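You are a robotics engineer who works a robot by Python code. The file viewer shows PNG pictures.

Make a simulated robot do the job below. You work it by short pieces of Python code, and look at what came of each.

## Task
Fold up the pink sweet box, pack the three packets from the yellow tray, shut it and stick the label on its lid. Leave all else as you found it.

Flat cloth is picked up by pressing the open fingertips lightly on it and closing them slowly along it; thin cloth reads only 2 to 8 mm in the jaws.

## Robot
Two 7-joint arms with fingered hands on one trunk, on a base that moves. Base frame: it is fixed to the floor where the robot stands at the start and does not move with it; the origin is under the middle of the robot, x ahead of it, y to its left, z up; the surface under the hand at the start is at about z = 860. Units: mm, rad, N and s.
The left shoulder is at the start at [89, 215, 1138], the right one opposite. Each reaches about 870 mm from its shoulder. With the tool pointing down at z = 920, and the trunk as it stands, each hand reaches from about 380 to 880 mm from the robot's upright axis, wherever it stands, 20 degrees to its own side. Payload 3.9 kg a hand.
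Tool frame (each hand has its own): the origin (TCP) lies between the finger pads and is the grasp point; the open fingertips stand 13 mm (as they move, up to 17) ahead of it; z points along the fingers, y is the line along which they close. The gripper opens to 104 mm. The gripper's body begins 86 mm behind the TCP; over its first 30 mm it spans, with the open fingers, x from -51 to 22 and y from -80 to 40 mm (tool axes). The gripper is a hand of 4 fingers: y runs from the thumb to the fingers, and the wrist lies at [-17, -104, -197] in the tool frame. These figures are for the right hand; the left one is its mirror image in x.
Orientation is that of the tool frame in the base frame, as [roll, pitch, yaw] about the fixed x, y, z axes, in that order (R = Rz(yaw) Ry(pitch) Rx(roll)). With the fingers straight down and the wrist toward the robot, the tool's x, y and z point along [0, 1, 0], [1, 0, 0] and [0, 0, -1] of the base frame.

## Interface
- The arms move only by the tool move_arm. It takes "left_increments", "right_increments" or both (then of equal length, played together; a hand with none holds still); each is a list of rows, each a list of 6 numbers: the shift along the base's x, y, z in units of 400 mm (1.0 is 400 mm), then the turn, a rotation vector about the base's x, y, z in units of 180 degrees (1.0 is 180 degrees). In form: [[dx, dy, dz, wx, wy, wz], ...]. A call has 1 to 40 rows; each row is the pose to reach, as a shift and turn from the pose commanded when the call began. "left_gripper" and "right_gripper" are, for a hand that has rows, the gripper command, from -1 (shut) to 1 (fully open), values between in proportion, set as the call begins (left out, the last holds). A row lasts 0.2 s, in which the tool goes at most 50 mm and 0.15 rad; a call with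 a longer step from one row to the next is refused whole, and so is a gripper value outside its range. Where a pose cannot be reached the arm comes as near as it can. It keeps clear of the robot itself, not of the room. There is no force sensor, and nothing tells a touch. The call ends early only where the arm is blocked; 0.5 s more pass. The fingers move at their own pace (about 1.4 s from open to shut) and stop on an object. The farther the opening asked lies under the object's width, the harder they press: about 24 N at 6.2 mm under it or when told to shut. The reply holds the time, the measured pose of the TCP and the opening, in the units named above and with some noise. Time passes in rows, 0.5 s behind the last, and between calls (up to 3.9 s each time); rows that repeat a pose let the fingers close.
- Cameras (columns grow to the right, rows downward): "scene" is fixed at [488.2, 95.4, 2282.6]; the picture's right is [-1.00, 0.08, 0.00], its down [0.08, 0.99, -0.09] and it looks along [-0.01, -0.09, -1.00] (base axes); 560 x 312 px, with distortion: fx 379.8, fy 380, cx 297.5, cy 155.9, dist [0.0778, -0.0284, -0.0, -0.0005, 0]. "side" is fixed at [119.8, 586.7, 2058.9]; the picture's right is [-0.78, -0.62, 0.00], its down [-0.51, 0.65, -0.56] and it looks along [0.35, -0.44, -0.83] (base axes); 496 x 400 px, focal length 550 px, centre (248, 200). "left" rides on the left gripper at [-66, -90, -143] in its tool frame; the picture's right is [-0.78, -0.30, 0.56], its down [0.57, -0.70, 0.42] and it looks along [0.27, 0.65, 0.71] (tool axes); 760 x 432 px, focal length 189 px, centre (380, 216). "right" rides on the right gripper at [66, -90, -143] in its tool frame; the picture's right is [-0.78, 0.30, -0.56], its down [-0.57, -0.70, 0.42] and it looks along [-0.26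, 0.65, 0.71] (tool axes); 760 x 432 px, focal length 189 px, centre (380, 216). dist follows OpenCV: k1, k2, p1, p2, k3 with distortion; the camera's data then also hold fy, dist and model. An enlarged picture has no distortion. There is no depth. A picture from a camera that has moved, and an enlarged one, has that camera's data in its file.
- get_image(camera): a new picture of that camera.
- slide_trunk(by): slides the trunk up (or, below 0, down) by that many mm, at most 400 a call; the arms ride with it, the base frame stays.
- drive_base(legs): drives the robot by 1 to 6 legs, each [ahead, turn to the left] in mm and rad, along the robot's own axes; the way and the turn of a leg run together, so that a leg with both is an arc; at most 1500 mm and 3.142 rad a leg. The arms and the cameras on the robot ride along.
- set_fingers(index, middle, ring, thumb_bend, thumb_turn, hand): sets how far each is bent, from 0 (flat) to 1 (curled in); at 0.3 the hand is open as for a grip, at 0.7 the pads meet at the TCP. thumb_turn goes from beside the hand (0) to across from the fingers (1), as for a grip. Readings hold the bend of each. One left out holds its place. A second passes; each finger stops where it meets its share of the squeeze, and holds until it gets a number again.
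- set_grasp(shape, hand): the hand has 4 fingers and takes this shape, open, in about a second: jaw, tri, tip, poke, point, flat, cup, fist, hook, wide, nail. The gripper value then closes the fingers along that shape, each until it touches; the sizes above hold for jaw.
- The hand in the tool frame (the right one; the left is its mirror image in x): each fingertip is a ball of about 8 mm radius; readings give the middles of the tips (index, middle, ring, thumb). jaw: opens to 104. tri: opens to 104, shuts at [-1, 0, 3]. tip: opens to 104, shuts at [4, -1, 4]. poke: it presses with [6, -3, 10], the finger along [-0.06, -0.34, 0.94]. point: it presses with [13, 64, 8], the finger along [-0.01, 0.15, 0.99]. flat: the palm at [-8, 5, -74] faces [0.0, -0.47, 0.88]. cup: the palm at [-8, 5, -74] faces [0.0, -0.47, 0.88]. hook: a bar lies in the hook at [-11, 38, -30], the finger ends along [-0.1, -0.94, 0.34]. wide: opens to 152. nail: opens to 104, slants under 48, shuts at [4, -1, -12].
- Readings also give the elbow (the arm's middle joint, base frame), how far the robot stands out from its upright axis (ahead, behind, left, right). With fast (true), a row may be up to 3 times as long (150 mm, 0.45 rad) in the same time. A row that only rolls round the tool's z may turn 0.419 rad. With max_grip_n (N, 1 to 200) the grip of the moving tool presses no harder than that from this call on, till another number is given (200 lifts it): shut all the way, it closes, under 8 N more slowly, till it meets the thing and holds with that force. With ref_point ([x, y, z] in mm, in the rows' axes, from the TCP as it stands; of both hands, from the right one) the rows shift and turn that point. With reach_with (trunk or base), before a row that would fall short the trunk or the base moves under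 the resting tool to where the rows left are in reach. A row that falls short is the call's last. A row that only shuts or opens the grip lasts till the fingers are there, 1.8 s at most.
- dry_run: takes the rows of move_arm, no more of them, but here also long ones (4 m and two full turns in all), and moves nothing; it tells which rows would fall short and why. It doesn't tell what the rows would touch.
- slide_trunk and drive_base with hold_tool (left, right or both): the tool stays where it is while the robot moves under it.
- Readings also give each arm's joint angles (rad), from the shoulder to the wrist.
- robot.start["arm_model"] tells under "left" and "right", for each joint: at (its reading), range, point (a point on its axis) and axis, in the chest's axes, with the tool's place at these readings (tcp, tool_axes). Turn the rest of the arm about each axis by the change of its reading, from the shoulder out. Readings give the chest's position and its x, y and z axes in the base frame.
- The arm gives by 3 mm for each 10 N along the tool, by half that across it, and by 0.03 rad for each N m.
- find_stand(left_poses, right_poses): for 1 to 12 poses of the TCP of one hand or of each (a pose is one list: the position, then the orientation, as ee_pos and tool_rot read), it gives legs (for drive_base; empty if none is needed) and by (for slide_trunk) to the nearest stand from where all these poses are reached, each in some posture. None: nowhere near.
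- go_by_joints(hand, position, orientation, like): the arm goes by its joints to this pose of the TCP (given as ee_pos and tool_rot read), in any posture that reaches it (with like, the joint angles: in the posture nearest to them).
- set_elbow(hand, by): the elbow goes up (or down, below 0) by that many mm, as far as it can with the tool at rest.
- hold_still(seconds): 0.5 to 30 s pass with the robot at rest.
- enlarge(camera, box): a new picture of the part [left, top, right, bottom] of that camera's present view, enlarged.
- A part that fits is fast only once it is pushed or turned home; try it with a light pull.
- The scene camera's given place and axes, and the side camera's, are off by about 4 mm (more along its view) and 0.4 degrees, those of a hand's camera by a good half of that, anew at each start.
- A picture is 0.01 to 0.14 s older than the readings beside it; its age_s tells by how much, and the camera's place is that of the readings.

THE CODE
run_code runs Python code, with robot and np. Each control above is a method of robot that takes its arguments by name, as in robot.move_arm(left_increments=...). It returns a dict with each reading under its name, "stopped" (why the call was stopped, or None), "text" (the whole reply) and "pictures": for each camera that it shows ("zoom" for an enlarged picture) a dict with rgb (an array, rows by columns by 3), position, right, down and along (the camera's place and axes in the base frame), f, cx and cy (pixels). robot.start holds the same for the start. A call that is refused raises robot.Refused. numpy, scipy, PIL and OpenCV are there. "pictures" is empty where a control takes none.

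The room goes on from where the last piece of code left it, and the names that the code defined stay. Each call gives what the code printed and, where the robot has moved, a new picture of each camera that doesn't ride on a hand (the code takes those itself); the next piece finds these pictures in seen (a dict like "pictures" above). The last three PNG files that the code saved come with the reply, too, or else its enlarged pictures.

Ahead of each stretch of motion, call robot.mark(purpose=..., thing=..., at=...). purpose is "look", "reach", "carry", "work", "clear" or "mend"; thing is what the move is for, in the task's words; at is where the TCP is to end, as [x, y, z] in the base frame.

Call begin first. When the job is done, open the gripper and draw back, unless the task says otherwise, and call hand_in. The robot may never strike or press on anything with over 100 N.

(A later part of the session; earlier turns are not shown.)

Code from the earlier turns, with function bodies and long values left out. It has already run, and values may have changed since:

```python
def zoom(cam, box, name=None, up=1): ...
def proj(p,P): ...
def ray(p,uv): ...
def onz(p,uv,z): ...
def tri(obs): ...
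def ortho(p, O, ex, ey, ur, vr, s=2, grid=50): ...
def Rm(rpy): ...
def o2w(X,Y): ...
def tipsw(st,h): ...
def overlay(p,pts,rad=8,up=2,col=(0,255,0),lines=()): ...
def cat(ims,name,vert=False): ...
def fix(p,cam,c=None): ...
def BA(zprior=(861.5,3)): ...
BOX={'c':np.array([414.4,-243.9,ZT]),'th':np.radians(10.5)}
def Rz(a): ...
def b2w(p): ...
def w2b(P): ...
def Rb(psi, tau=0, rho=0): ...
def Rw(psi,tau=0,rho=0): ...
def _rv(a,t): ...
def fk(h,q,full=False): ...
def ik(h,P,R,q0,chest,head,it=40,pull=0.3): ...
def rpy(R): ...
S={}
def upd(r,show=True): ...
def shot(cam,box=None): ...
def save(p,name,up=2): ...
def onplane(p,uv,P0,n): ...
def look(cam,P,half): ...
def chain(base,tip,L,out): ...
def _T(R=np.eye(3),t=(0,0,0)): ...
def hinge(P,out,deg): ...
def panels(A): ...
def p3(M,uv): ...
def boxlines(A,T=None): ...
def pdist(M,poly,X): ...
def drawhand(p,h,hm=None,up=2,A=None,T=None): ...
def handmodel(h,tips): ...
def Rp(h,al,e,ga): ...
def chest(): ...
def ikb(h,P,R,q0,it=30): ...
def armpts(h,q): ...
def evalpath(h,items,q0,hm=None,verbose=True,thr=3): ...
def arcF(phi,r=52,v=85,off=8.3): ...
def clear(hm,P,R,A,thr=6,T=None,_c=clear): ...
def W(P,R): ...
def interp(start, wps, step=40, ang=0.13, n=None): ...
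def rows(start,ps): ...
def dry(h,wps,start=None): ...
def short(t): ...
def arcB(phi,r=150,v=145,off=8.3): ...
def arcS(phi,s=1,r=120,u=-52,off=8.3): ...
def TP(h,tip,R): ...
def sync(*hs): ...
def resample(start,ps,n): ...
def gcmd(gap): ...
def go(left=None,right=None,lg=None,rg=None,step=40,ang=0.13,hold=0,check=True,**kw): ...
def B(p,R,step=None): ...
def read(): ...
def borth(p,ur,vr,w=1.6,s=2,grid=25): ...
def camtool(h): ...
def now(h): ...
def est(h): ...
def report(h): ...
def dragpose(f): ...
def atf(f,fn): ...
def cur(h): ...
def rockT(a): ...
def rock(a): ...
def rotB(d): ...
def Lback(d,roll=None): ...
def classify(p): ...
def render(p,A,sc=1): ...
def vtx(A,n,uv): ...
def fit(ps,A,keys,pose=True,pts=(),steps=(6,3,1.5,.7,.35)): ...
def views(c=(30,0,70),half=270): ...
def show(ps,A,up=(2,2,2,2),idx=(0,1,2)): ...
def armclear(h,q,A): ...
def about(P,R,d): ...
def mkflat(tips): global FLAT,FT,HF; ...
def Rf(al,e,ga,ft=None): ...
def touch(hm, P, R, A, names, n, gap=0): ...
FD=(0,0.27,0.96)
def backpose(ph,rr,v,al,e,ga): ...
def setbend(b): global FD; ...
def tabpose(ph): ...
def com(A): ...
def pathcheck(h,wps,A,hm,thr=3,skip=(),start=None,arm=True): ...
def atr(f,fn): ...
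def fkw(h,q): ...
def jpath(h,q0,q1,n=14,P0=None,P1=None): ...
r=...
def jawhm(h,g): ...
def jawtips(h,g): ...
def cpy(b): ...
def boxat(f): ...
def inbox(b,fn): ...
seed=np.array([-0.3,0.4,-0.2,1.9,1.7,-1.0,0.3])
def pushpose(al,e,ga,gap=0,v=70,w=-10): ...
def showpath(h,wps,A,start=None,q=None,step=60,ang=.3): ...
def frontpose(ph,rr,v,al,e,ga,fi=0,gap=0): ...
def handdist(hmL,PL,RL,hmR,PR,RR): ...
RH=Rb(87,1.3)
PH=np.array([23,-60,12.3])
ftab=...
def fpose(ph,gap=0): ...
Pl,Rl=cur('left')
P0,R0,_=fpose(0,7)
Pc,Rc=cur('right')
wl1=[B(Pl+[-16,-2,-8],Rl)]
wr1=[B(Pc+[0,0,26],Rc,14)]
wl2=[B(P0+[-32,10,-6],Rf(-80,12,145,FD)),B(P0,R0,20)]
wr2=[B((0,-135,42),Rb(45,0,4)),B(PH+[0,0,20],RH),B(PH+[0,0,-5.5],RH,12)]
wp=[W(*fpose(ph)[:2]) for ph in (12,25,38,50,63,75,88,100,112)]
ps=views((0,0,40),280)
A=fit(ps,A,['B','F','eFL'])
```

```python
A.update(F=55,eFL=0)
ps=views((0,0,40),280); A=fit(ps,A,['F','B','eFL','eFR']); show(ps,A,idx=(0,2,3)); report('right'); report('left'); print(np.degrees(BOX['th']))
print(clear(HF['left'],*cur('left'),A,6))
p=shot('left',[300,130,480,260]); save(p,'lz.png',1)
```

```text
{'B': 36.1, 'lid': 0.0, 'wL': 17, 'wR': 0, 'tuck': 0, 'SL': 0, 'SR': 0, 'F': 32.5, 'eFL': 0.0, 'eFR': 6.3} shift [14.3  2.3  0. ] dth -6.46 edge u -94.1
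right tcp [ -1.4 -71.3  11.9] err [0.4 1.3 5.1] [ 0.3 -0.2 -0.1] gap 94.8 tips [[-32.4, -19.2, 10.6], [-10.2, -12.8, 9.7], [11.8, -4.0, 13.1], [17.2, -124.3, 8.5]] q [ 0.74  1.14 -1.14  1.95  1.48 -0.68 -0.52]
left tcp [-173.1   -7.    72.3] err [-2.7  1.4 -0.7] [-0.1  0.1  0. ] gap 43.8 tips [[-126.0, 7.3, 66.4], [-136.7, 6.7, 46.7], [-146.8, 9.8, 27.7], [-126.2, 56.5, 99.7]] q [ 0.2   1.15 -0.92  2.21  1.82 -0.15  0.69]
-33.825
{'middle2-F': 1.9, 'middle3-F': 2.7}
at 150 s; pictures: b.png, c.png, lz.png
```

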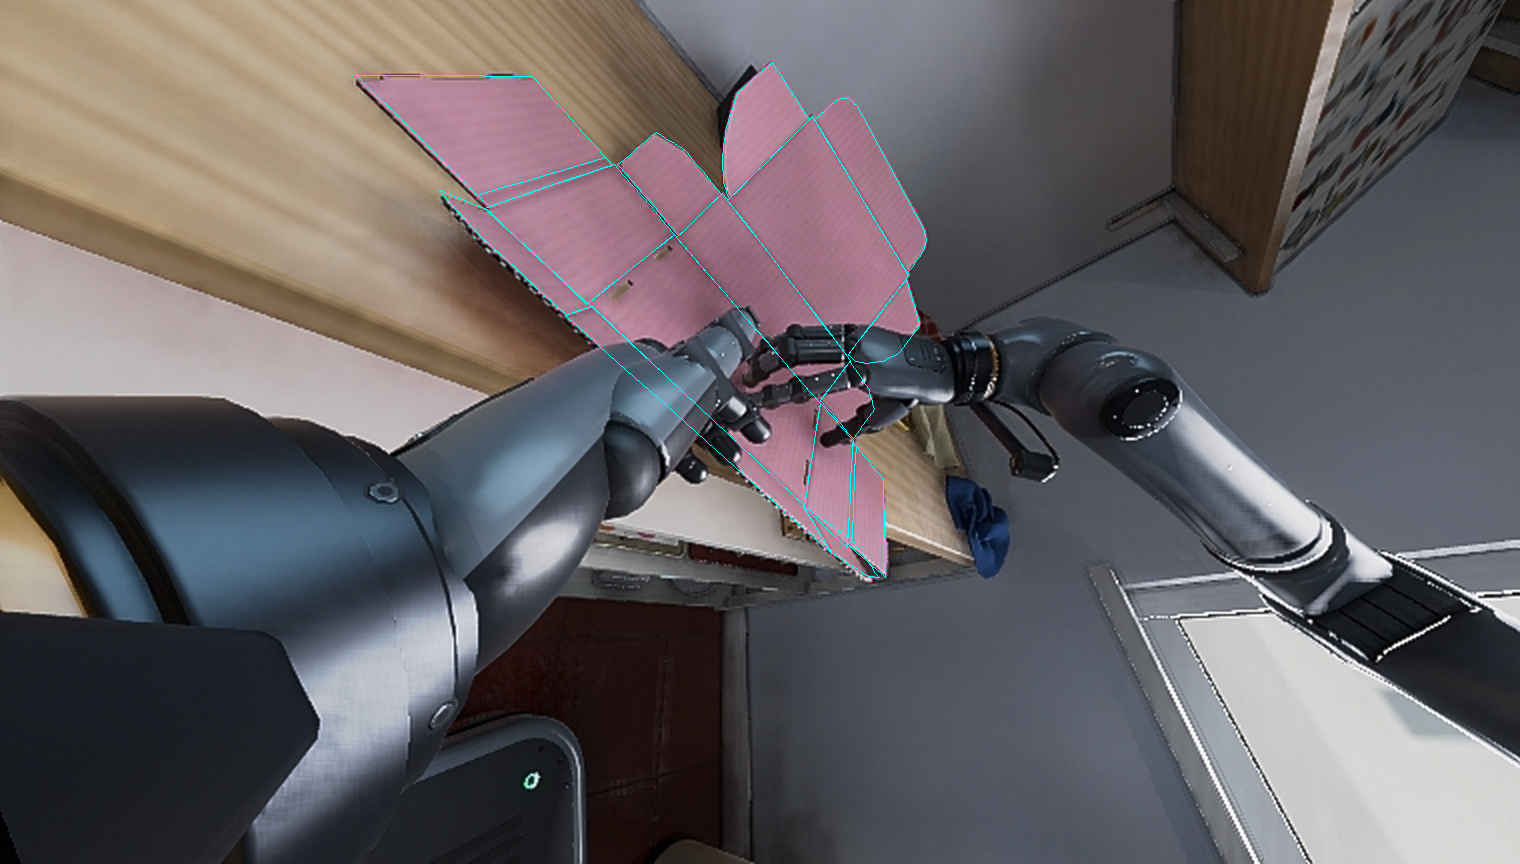

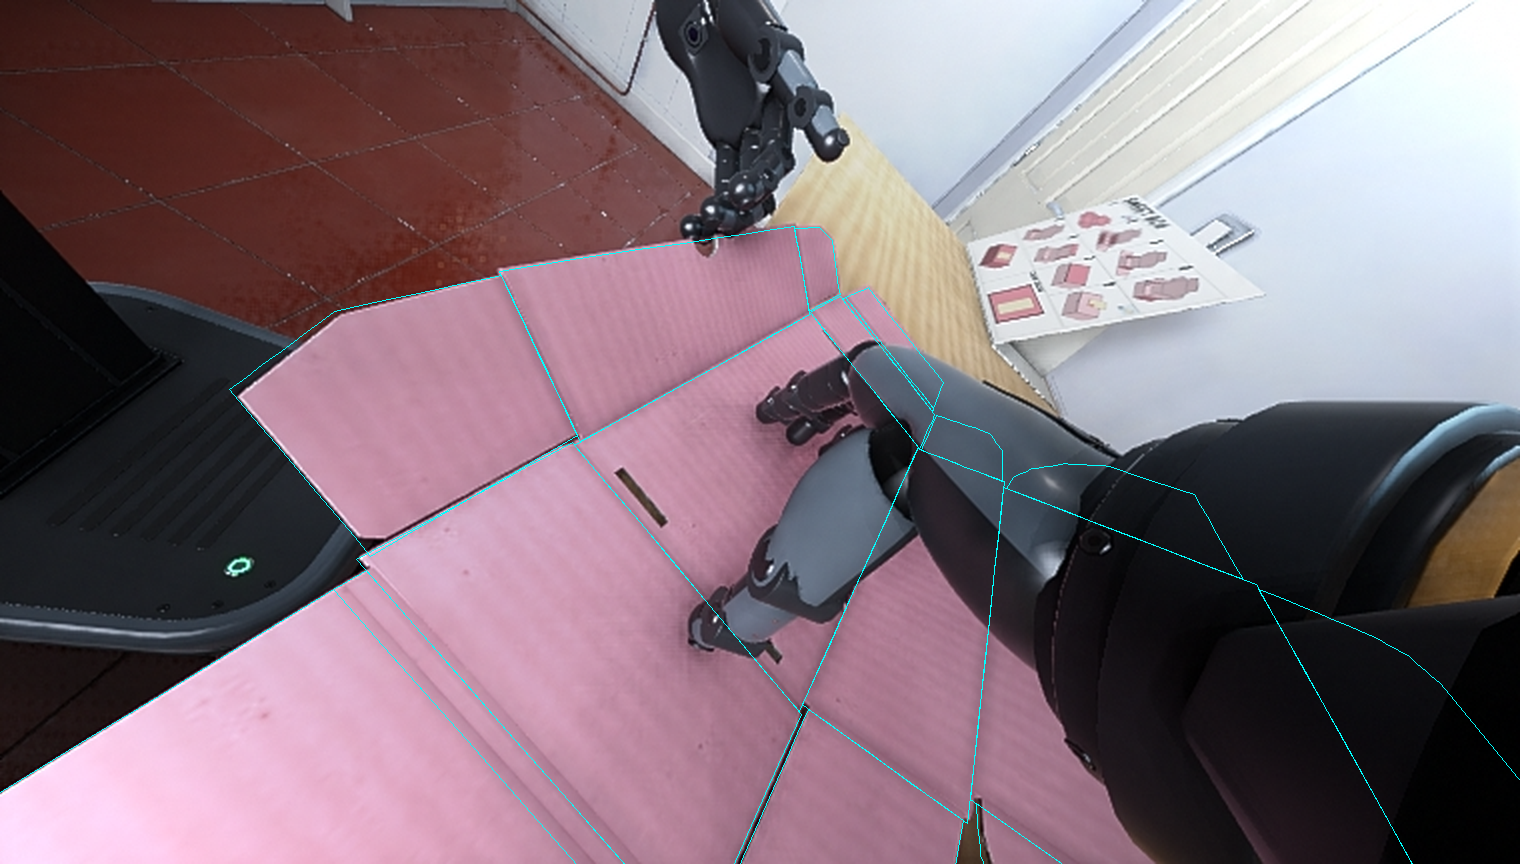

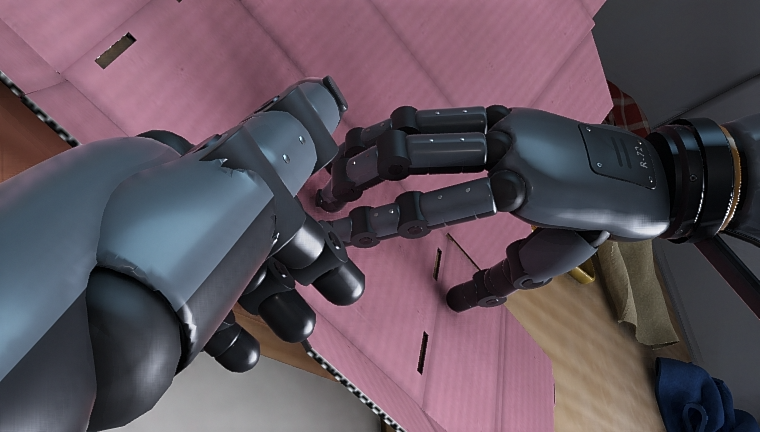

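```python
r=robot.get_image(camera='scene'); print(r['right_fingertips'],r['right_bend'],r['right_finger_gap'],r['t'])
A.update(eFR=0)
ps=views((0,0,40),280); A=fit(ps,A,['F','B']); print(np.degrees(BOX['th']),BOX['c'])
q=np.array(S['left_joint angles']); seed=np.array([-0.3,0.1,-0.1,1.7,2.0,-1.2,-2.0])
RH=Rb(88,-0.3); PH=np.array([27,-32,12.3])
print(ikb('right',PH,RH,np.array(S['right_joint angles']))[:3])
for al in (-25,-40):
  q=seed
  for ph,e_ in ((25,5),(50,10),(90,20),(135,40),(176,55)):
    P,R,A_=frontpose(ph,49,-22,al,e_,180,2); q,e,m,el=ikb('left',P,R,q,40); print(al,ph,e_,round(e),round(m,2),q.round(2),clear(HF['left'],P,R,A_,4),handdist(HF['left'],P,R,jawhm('right',104),PH,RH))
```

```text
Traceback (most recent call last):
  File "code92", line 1, in <module>
    r=robot.get_image(camera='scene'); print(r['right_fingertips'],r['right_bend'],r['right_finger_gap'],r['t'])
                                             ~^^^^^^^^^^^^^^^^^^^^
KeyError: 'right_fingertips'
at 152 s; pictures: none, as the robot has not moved
```

```python
print(r.keys()); print(S['right_fingertips'],S['right_bend'],S['right_finger_gap'],S['t'])
A.update(eFR=0)
ps=views((0,0,40),280); A=fit(ps,A,['F','B']); print(np.degrees(BOX['th']),BOX['c'])
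q=np.array(S['left_joint angles']); seed=np.array([-0.3,0.1,-0.1,1.7,2.0,-1.2,-2.0])
RH=Rb(88,-0.3); PH=np.array([27,-32,12.3])
print(ikb('right',PH,RH,np.array(S['right_joint angles']))[:3])
for al in (-25,-40):
  q=seed
  for ph,e_ in ((25,5),(50,10),(90,20),(135,40),(176,55)):
    P,R,A_=frontpose(ph,49,-22,al,e_,180,2); q,e,m,el=ikb('left',P,R,q,40); print(al,ph,e_,round(e),round(m,2),q.round(2),clear(HF['left'],P,R,A_,4),handdist(HF['left'],P,R,jawhm('right',104),PH,RH))
```

```text
dict_keys(['stopped', 'text', 'taken', 'pictures'])
[[12.2, 59.3, 2.8], [-10.9, 58.0, 3.8], [-34.6, 59.2, 0.5], [-0.1, -56.2, 1.9]] [0.3, 0.32, 0.3, 0.37, 0.98] 94.8 142.9
{'B': 36.4, 'lid': 0.0, 'wL': 17, 'wR': 0, 'tuck': 0, 'SL': 0, 'SR': 0, 'F': 32.9, 'eFL': 0.0, 'eFR': 0} shift [0.  0.6 0. ] dth 0.0 edge u -94.4
-33.825 [ 307.26 -372.29  862.5 ]
(array([ 0.74,  1.03, -1.17,  1.89,  1.03, -0.67,  0.12]), np.float64(2.4192135089163407e-13), np.float64(0.6255583028746059))
-25 25 5 0 0.35 [-0.29 -0.05 -0.07  1.44  2.1  -1.3  -2.17] {'middle2-F': 3.7, 'ring2-F': 0.0, 'ring3-F': 1.9} (131, 'ring3', 'index2')
-25 50 10 0 0.4 [-0.35 -0.   -0.15  1.64  2.03 -1.13 -2.04] {'ring2-F': 1.7, 'ring3-F': 0.0} (116, 'ring3', 'index1')
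-25 90 20 0 0.52 [-0.33  0.12 -0.29  1.85  1.85 -0.85 -1.78] {'ring3-F': 0.0} (86, 'ring3', 'index1')
-25 135 40 0 0.5 [-0.16  0.35 -0.59  2.02  1.1  -0.52 -0.91] {'ring3-F': -0.0} (53, 'ring2', 'index1')
-25 176 55 0 0.55 [-0.05  0.27 -0.65  1.96  0.65 -0.73 -0.52] {'index3-base': 2.2, 'middle3-base': 3.1, 'index3-F': 0.0, 'middle3-F': 0.3, 'ring3-F': 1.5, 'index3-table': 4.0} (39, 'ring1', 'index1')
-40 25 5 0 0.44 [-0.12  0.03 -0.06  1.31  2.08 -1.47 -2.03] {'ring2-F': 0.0, 'ring3-F': 1.9} (132, 'ring3', 'index2')
-40 50 10 0 0.47 [-0.18  0.07 -0.11  1.52  2.02 -1.33 -1.9 ] {'ring2-F': 0.0, 'ring3-F': 0.0} (116, 'ring3', 'index1')
-40 90 20 0 0.55 [-0.16  0.15 -0.21  1.72  1.86 -1.13 -1.68] {'ring3-F': 0.0} (86, 'ring3', 'index1')
-40 135 40 0 0.62 [-0.03  0.33 -0.43  1.89  1.45 -0.87 -1.19] {'ring3-F': -0.0} (52, 'ring2', 'index1')
-40 176 55 0 0.63 [ 0.12  0.4  -0.6   1.88  1.12 -0.85 -0.81] {'index3-base': 1.6, 'middle3-base': 2.5, 'index3-F': 0.1, 'middle3-F': 0.0, 'ring3-F': 0.9, 'index3-table': 3.4} (36, 'ring1', 'index1')
at 154 s; pictures: 536_zoom.png, 538_zoom.png
```

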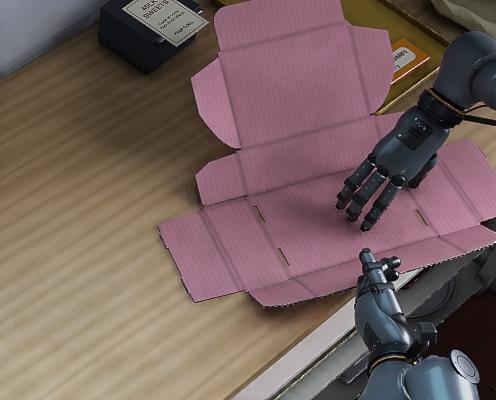

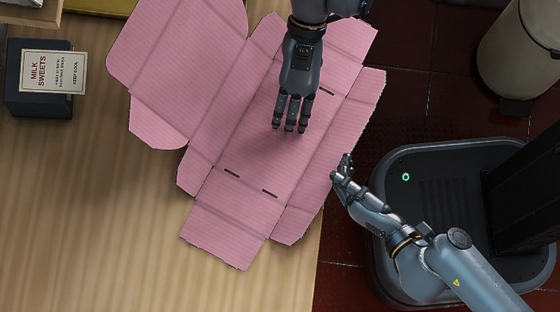

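```python
ftab=[(20,50,-22,-30,3,180),(50,50,-22,-30,10,180),(90,50,-22,-30,20,180),(135,50,-22,-32,40,180),(178,48,-22,-35,52,180)]
def fpose(ph,gap=0):
    t=np.array(ftab,float); return frontpose(ph,*[np.interp(ph,t[:,0],t[:,i]) for i in range(1,6)],2,gap)
Pl,Rl=cur('left'); P0,R0,_=fpose(28,6); Pc,Rc=cur('right')
wl1=[B(Pl+[-22,0,-4],Rl)]
wl2=[B((-205,-10,35),Rf(-48,8,130,FD)),B(P0+[-35,0,0],R0),B(P0,R0,20)]
RH=Rb(88,-0.2); PH=np.array([27,-32,12.3])
wr1=[B(Pc+[0,0,14],Rc,14),B((Pc+PH)/2+[0,0,24],Rb(98,0),25),B(PH+[0,0,12],RH,25),B(PH+[0,0,-8.5],RH,10)]
pathcheck('left',wl1+wl2,A,HF['left'],thr=6); pathcheck('right',wr1,A,jawhm('right',104),thr=6,skip=('table','base'))
showpath('left',wl1+wl2,A); print((jawtips('right',104)@RH.T+PH).round(1))
```

```text
left clear: {} | every row is in reach
right clear: {'ring3-B': (1.3, 1.0)} | every row is in reach
[-192.   -9.   69.] 0 0.28 [ 0.06  1.14 -0.8   2.24  1.81 -0.21  0.64] 205.0
[-196.   -9.   61.] 0 0.34 [-0.21  0.89 -0.53  2.18  1.88 -0.38  0.17] 209.0
[-199.  -10.   52.] 0 0.42 [-0.36  0.61 -0.35  2.09  1.93 -0.6  -0.26] 213.0
[-202.  -10.   44.] 0 0.52 [-0.43  0.38 -0.22  1.99  1.97 -0.84 -0.63] 216.0
[-205.  -10.   35.] 0 0.6 [-0.43  0.2  -0.11  1.88  2.01 -1.07 -0.95] 218.0
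[-199.  -22.   12.] 0 0.49 [-0.42  0.09 -0.07  1.77  2.03 -1.18 -1.33] 217.0
[-194.  -33.  -11.] 0 0.43 [-0.39  0.03 -0.06  1.63  2.07 -1.29 -1.72] 214.0
[-188.  -45.  -34.] 0 0.39 [-0.33 -0.01 -0.04  1.47  2.1  -1.41 -2.11] 214.0
[-171.  -45.  -34.] 0 0.39 [-0.29 -0.02 -0.05  1.44  2.09 -1.38 -2.11] 197.0
[-153.  -45.  -34.] 0 0.37 [-0.24 -0.03 -0.05  1.4   2.09 -1.36 -2.12] 181.0
[[ 17.1  27.8   9.1]
 [ 39.9  27.6   8.1]
 [ 64.1  26.7  11.8]
 [ 24.9 -91.8  11.5]]
at 156 s; pictures: scene, side
```

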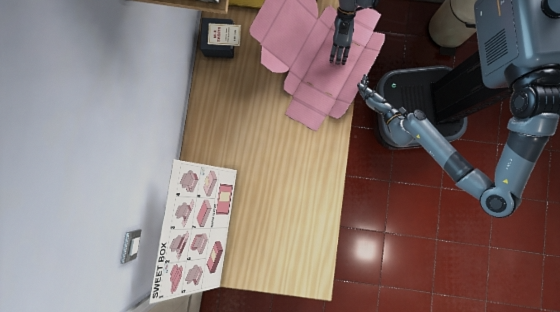

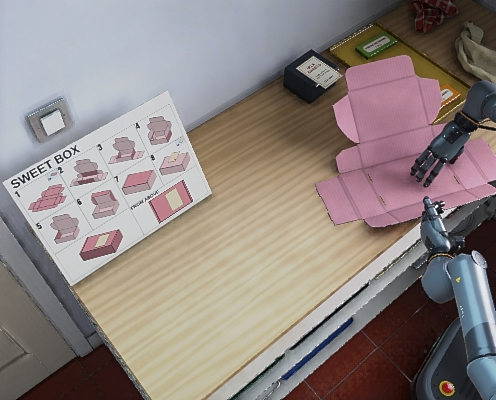

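```python
RH=Rb(88,0.6,-2); print((jawtips('right',104)@RH.T+PH).round(1))
if (jawtips('right',104)@RH.T)[0,2]>(jawtips('right',104)@RH.T)[1,2]+1: RH=Rb(88,0.6,2)
print((jawtips('right',104)@RH.T+PH).round(1))
PH=np.array([25,-32,13.0])
wr1=[B(Pc,Rc),B(Pc,Rc),B(Pc+[0,0,16],Rc,16),B((Pc+PH)/2+[0,0,24],Rb(99,0),25),B(PH+[0,0,12],RH,25),B(PH+[0,0,-8.5],RH,10)]
robot.mark(purpose='mend',thing='base and front wall of the sweet box',at=wl2[1][0].tolist())
go(left=wl1+wl2[:2],right=wr1,check=False,ang=0.14)
ps=views((0,0,40),280); A=fit(ps,A,['F','B']); show(ps,A,idx=(0,2,3)); print(S['right_fingertips'])
```

```text
[[ 17.2  27.8   9.5]
 [ 40.   27.6   9.3]
 [ 64.   26.7  13.8]
 [ 25.  -91.8  10.7]]
[[ 17.2  27.8   9.5]
 [ 40.   27.6   9.3]
 [ 64.   26.7  13.8]
 [ 25.  -91.8  10.7]]
t 160.3 rows 16
left tcp [-191.2  -45.1  -35.3] err [-2.8  0.1 -1.4] [-0.2 -0.1  0.3] gap 45.3 tips [[-184.4, -61.3, 6.0], [-172.1, -42.2, 6.3], [-165.8, -22.2, 7.0], [-239.7, -64.6, 29.9]] q [-0.28  0.18 -0.21  1.43  2.34 -1.29 -2.22]
right tcp [ 25.  -31.6  11.8] err [-0.   0.4  7.3] [ 1.  -0.3  0.1] gap 96.1 tips [[14.8, 28.1, 10.3], [38.3, 26.8, 9.8], [61.4, 26.4, 14.4], [22.7, -92.9, 8.6]] q [ 0.7   1.02 -1.16  1.9   0.93 -0.64  0.15]
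{'B': 36.4, 'lid': 0.0, 'wL': 17, 'wR': 0, 'tuck': 0, 'SL': 0, 'SR': 0, 'F': 34.4, 'eFL': 0.0, 'eFR': 0} shift [-0.4  0.4  0. ] dth 0.38 edge u -94.1
[[12.2, 59.3, 2.8], [-11.3, 58.8, 4.2], [-34.6, 59.2, 0.5], [0.4, -61.4, 1.5]]
at 161 s; pictures: scene, side, a.png, b.png, c.png
```

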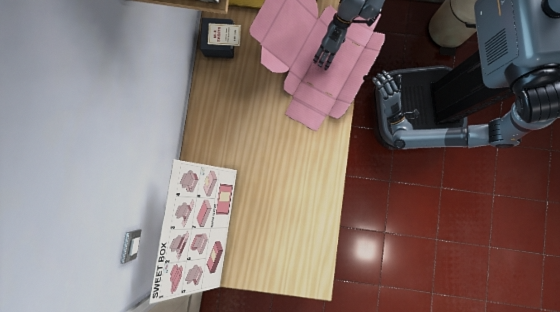

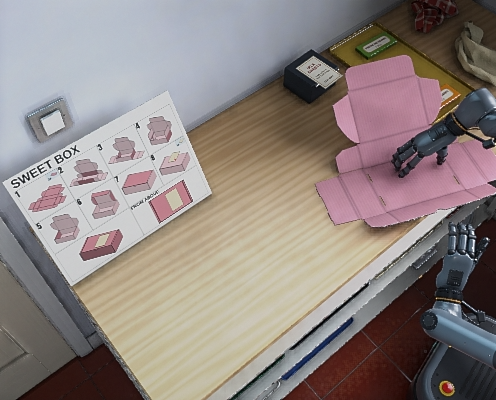

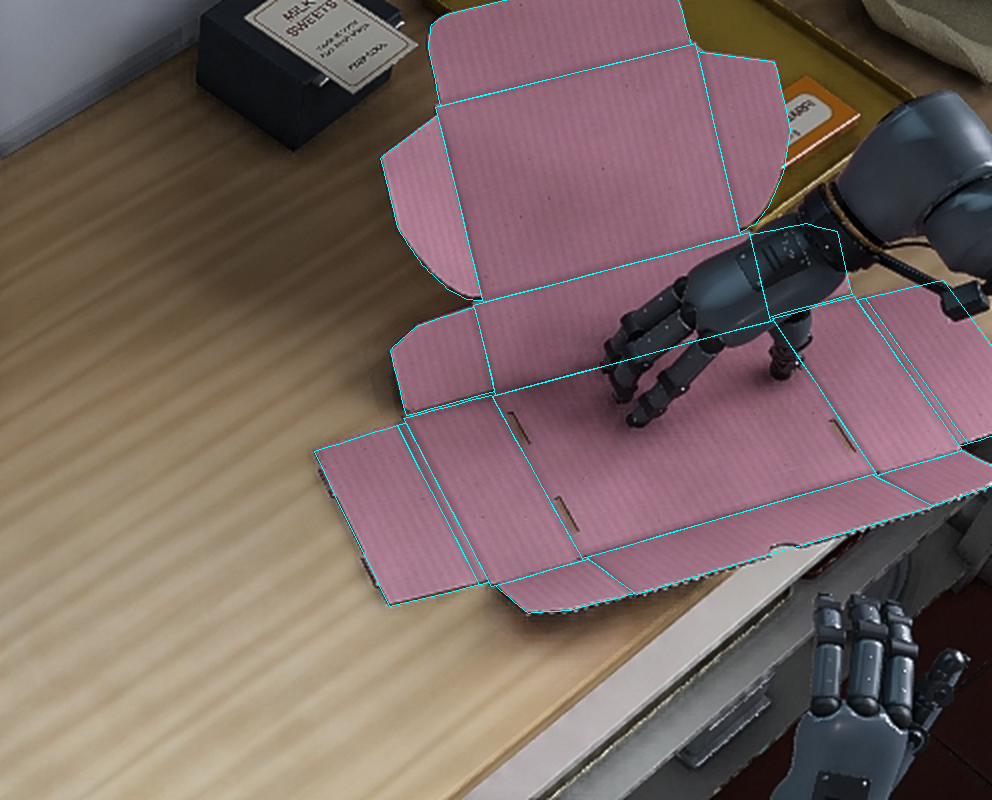

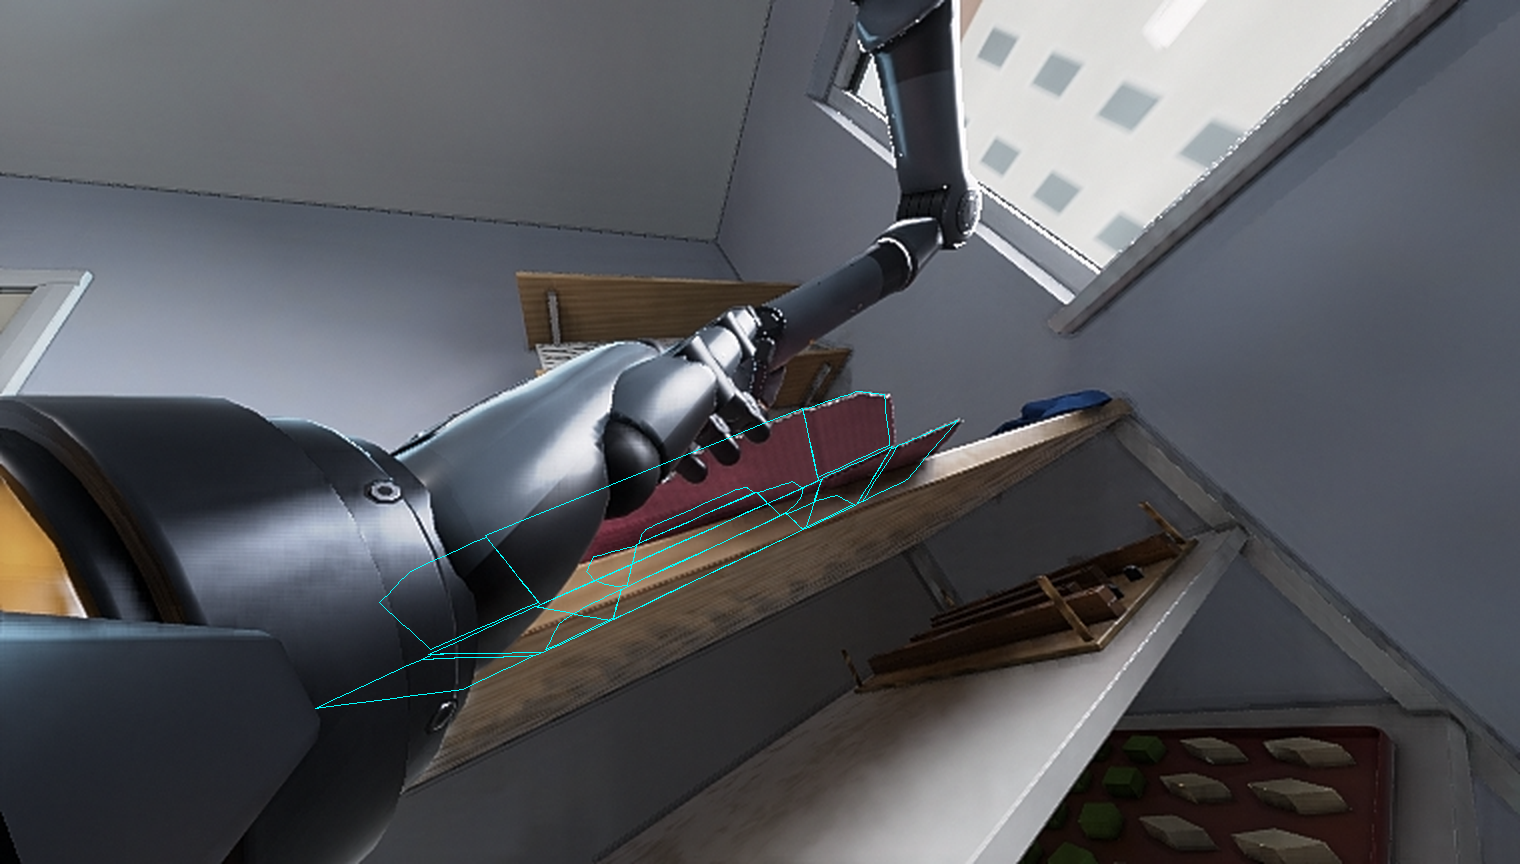

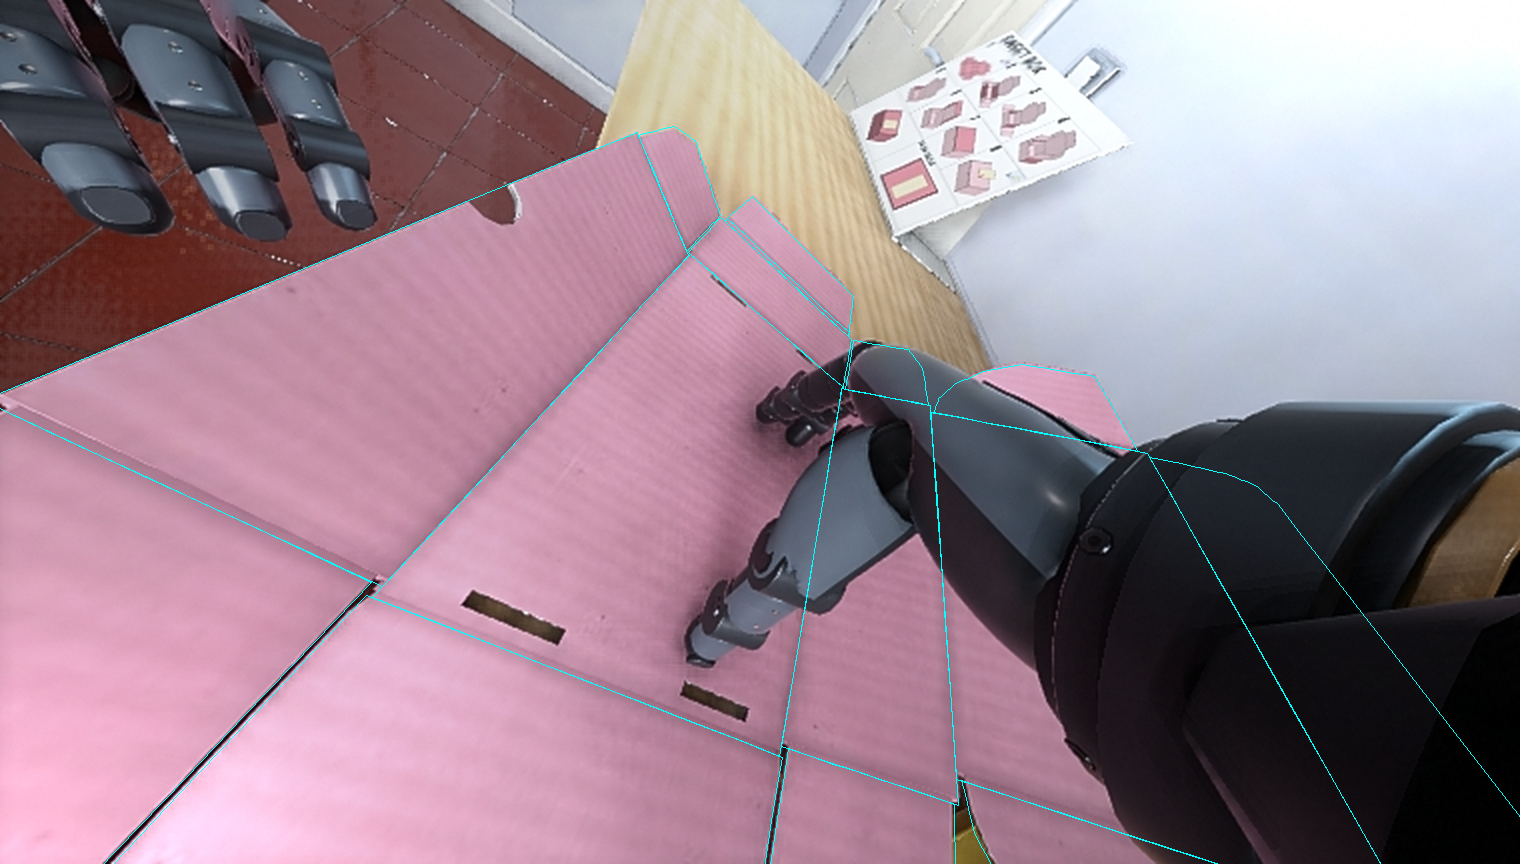

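```python
wp=[B(*fpose(ph)[:2]) for ph in (32,45,60,75,90,105,120)]
Pc,Rc=cur('right')
robot.mark(purpose='work',thing='front wall of the sweet box',at=wp[-1][0].tolist())
go(left=[(*wp[0],25)]+wp[1:],right=[B(Pc+[0,0,-0.5],_rv(np.array([1.,0,0]),np.radians(-0.35))@Rc)],step=25,ang=0.15,check=False)
A['F']=116
ps=views((0,0,40),280); A=fit(ps,A,['F']); show(ps,A,idx=(0,2,3)); print(S['right_fingertips'])
```

```text
t 162.7 rows 8
left tcp [-102.2  -35.    18.1] err [-2.6 -0.3  1.1] [ 0.2 -0.3  0.1] gap 45.3 tips [[-80.5, -61.0, 47.6], [-67.7, -42.2, 47.5], [-57.6, -22.7, 51.4], [-121.5, -71.8, 90.6]] q [ 0.01  0.62 -0.65  1.96  1.85 -0.4  -1.39]
right tcp [ 25.5 -30.3  10.2] err [0.3 2.3 6.2] [ 1.  -0.4 -0. ] gap 96.2 tips [[15.9, 29.5, 8.3], [39.5, 34.1, 9.7], [62.6, 27.3, 12.5], [21.0, -95.4, 9.1]] q [ 0.7   1.02 -1.16  1.9   0.92 -0.65  0.16]
{'B': 36.4, 'lid': 0.0, 'wL': 17, 'wR': 0, 'tuck': 0, 'SL': 0, 'SR': 0, 'F': 90.5, 'eFL': 0.0, 'eFR': 0} shift [19.8  1.4  0. ] dth 4.99 edge u -113.0
[[12.2, 59.3, 2.8], [-11.2, 64.9, 2.4], [-34.6, 59.2, 0.5], [1.8, -65.2, -0.4]]
at 163 s; pictures: scene, side, a.png, b.png, c.png
```

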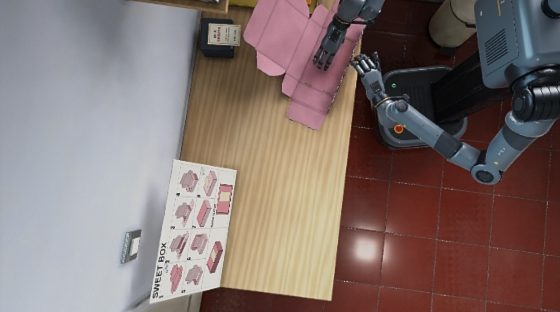

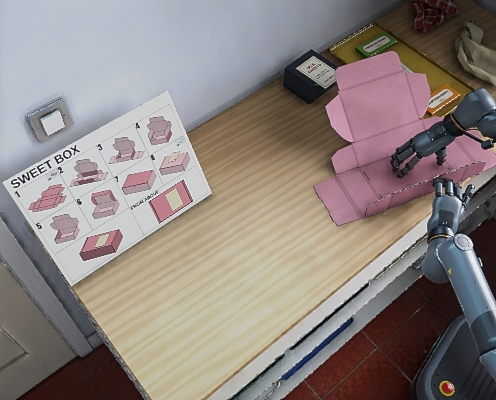

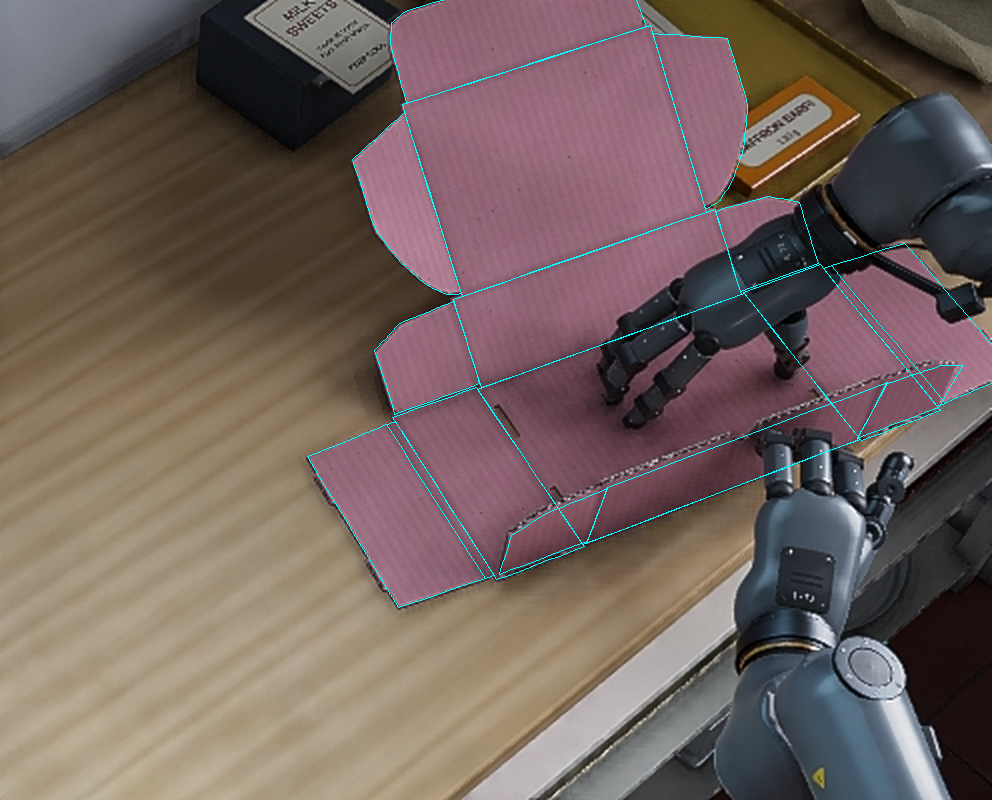

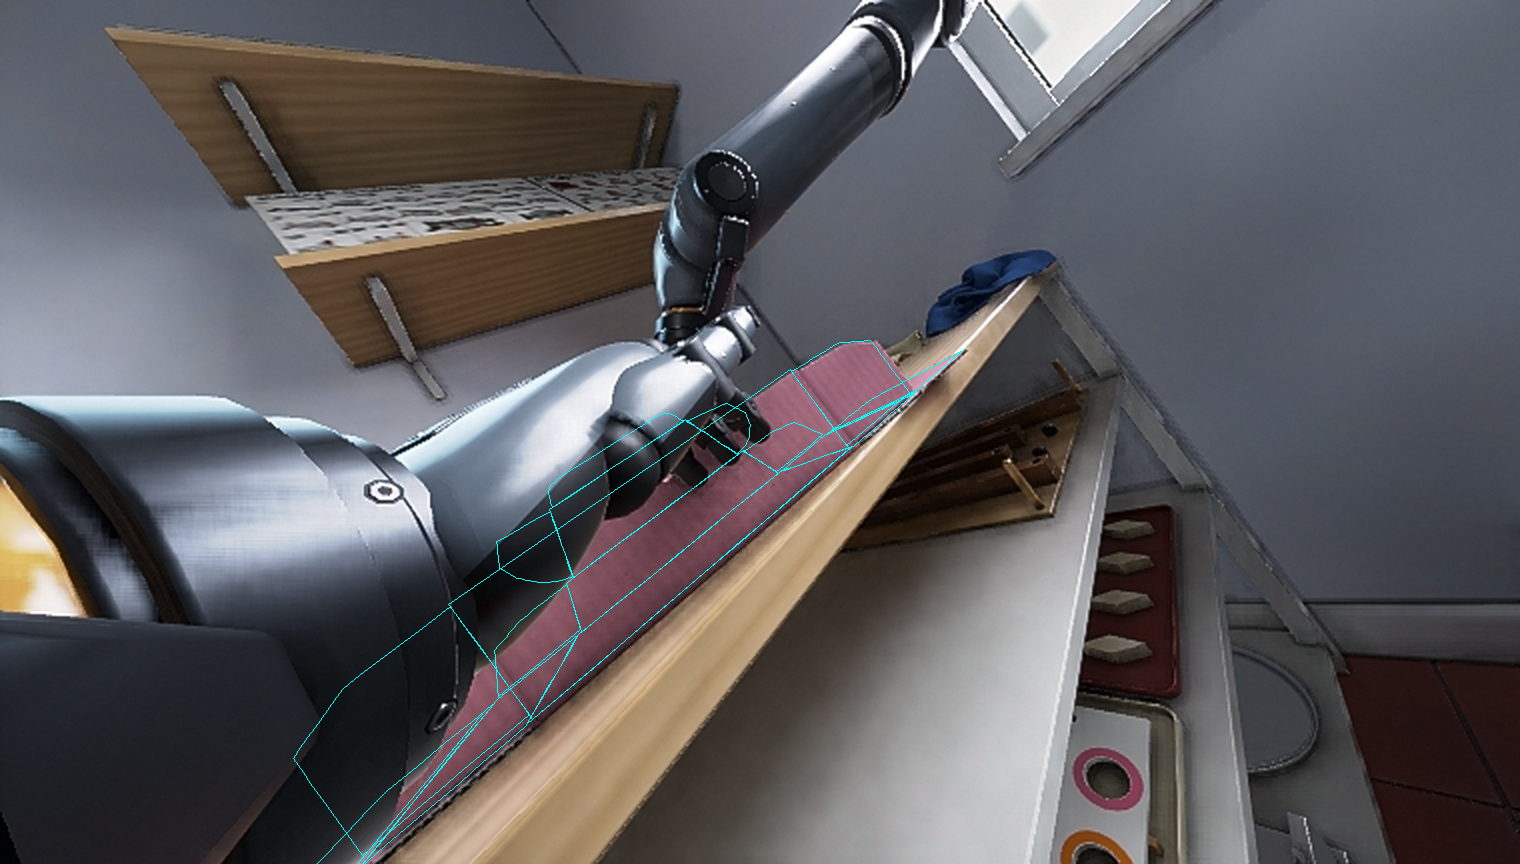

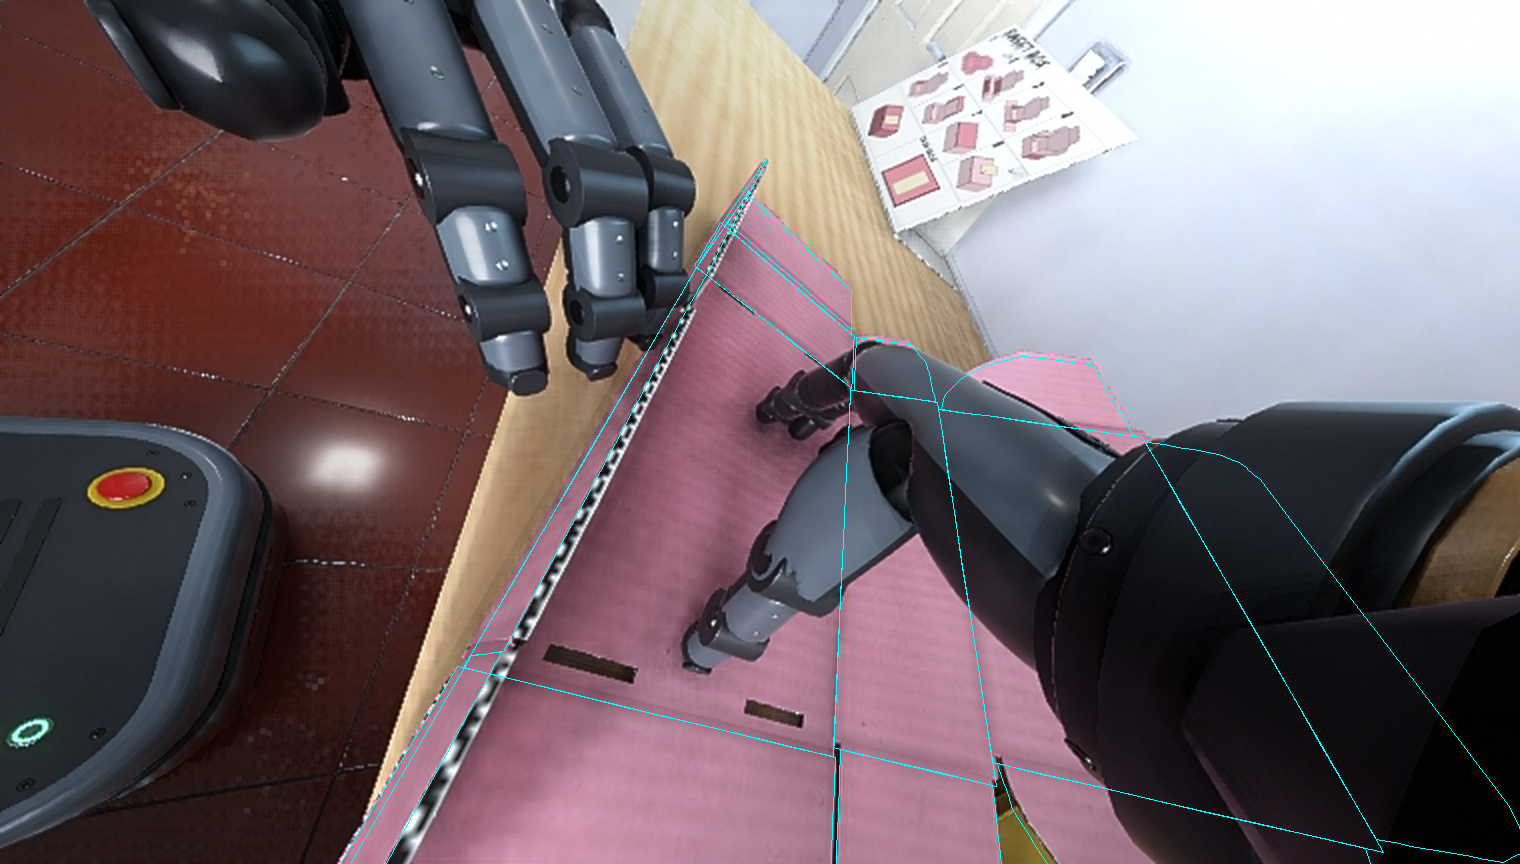

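```python
ps=views((0,0,40),280); A=fit(ps,A,['F']); show(ps,A,idx=(0,2,3)); print(np.degrees(BOX['th']),BOX['c']); report('left'); report('right')
print(robot.get_image(camera='scene')['text'][:300])
```

```text
{'B': 36.4, 'lid': 0.0, 'wL': 17, 'wR': 0, 'tuck': 0, 'SL': 0, 'SR': 0, 'F': 90.8, 'eFL': 0.0, 'eFR': 0} shift [-0.4  0.   0. ] dth 0.0 edge u -112.6
-28.462499999999988 [ 324.02 -381.27  862.5 ]
left tcp [-124.3  -25.6   18.1] err [-2.6  0.   1. ] [ 0.2 -0.3  0.1] gap 45.3 tips [[-104.9, -53.3, 47.6], [-90.6, -35.7, 47.5], [-78.7, -17.2, 51.4], [-146.7, -60.6, 90.6]] q [ 0.01  0.62 -0.65  1.96  1.85 -0.4  -1.39]
right tcp [  3.3 -31.9  10.3] err [0.4 2.4 6.3] [ 1.  -0.5 -0. ] gap 96.2 tips [[-1.0, 28.5, 8.3], [22.9, 31.0, 9.8], [45.2, 22.3, 12.5], [-6.9, -96.3, 9.1]] q [ 0.7   1.02 -1.16  1.9   0.92 -0.65  0.16]
taken
at 163 s; pictures: a.png, b.png, c.png
```

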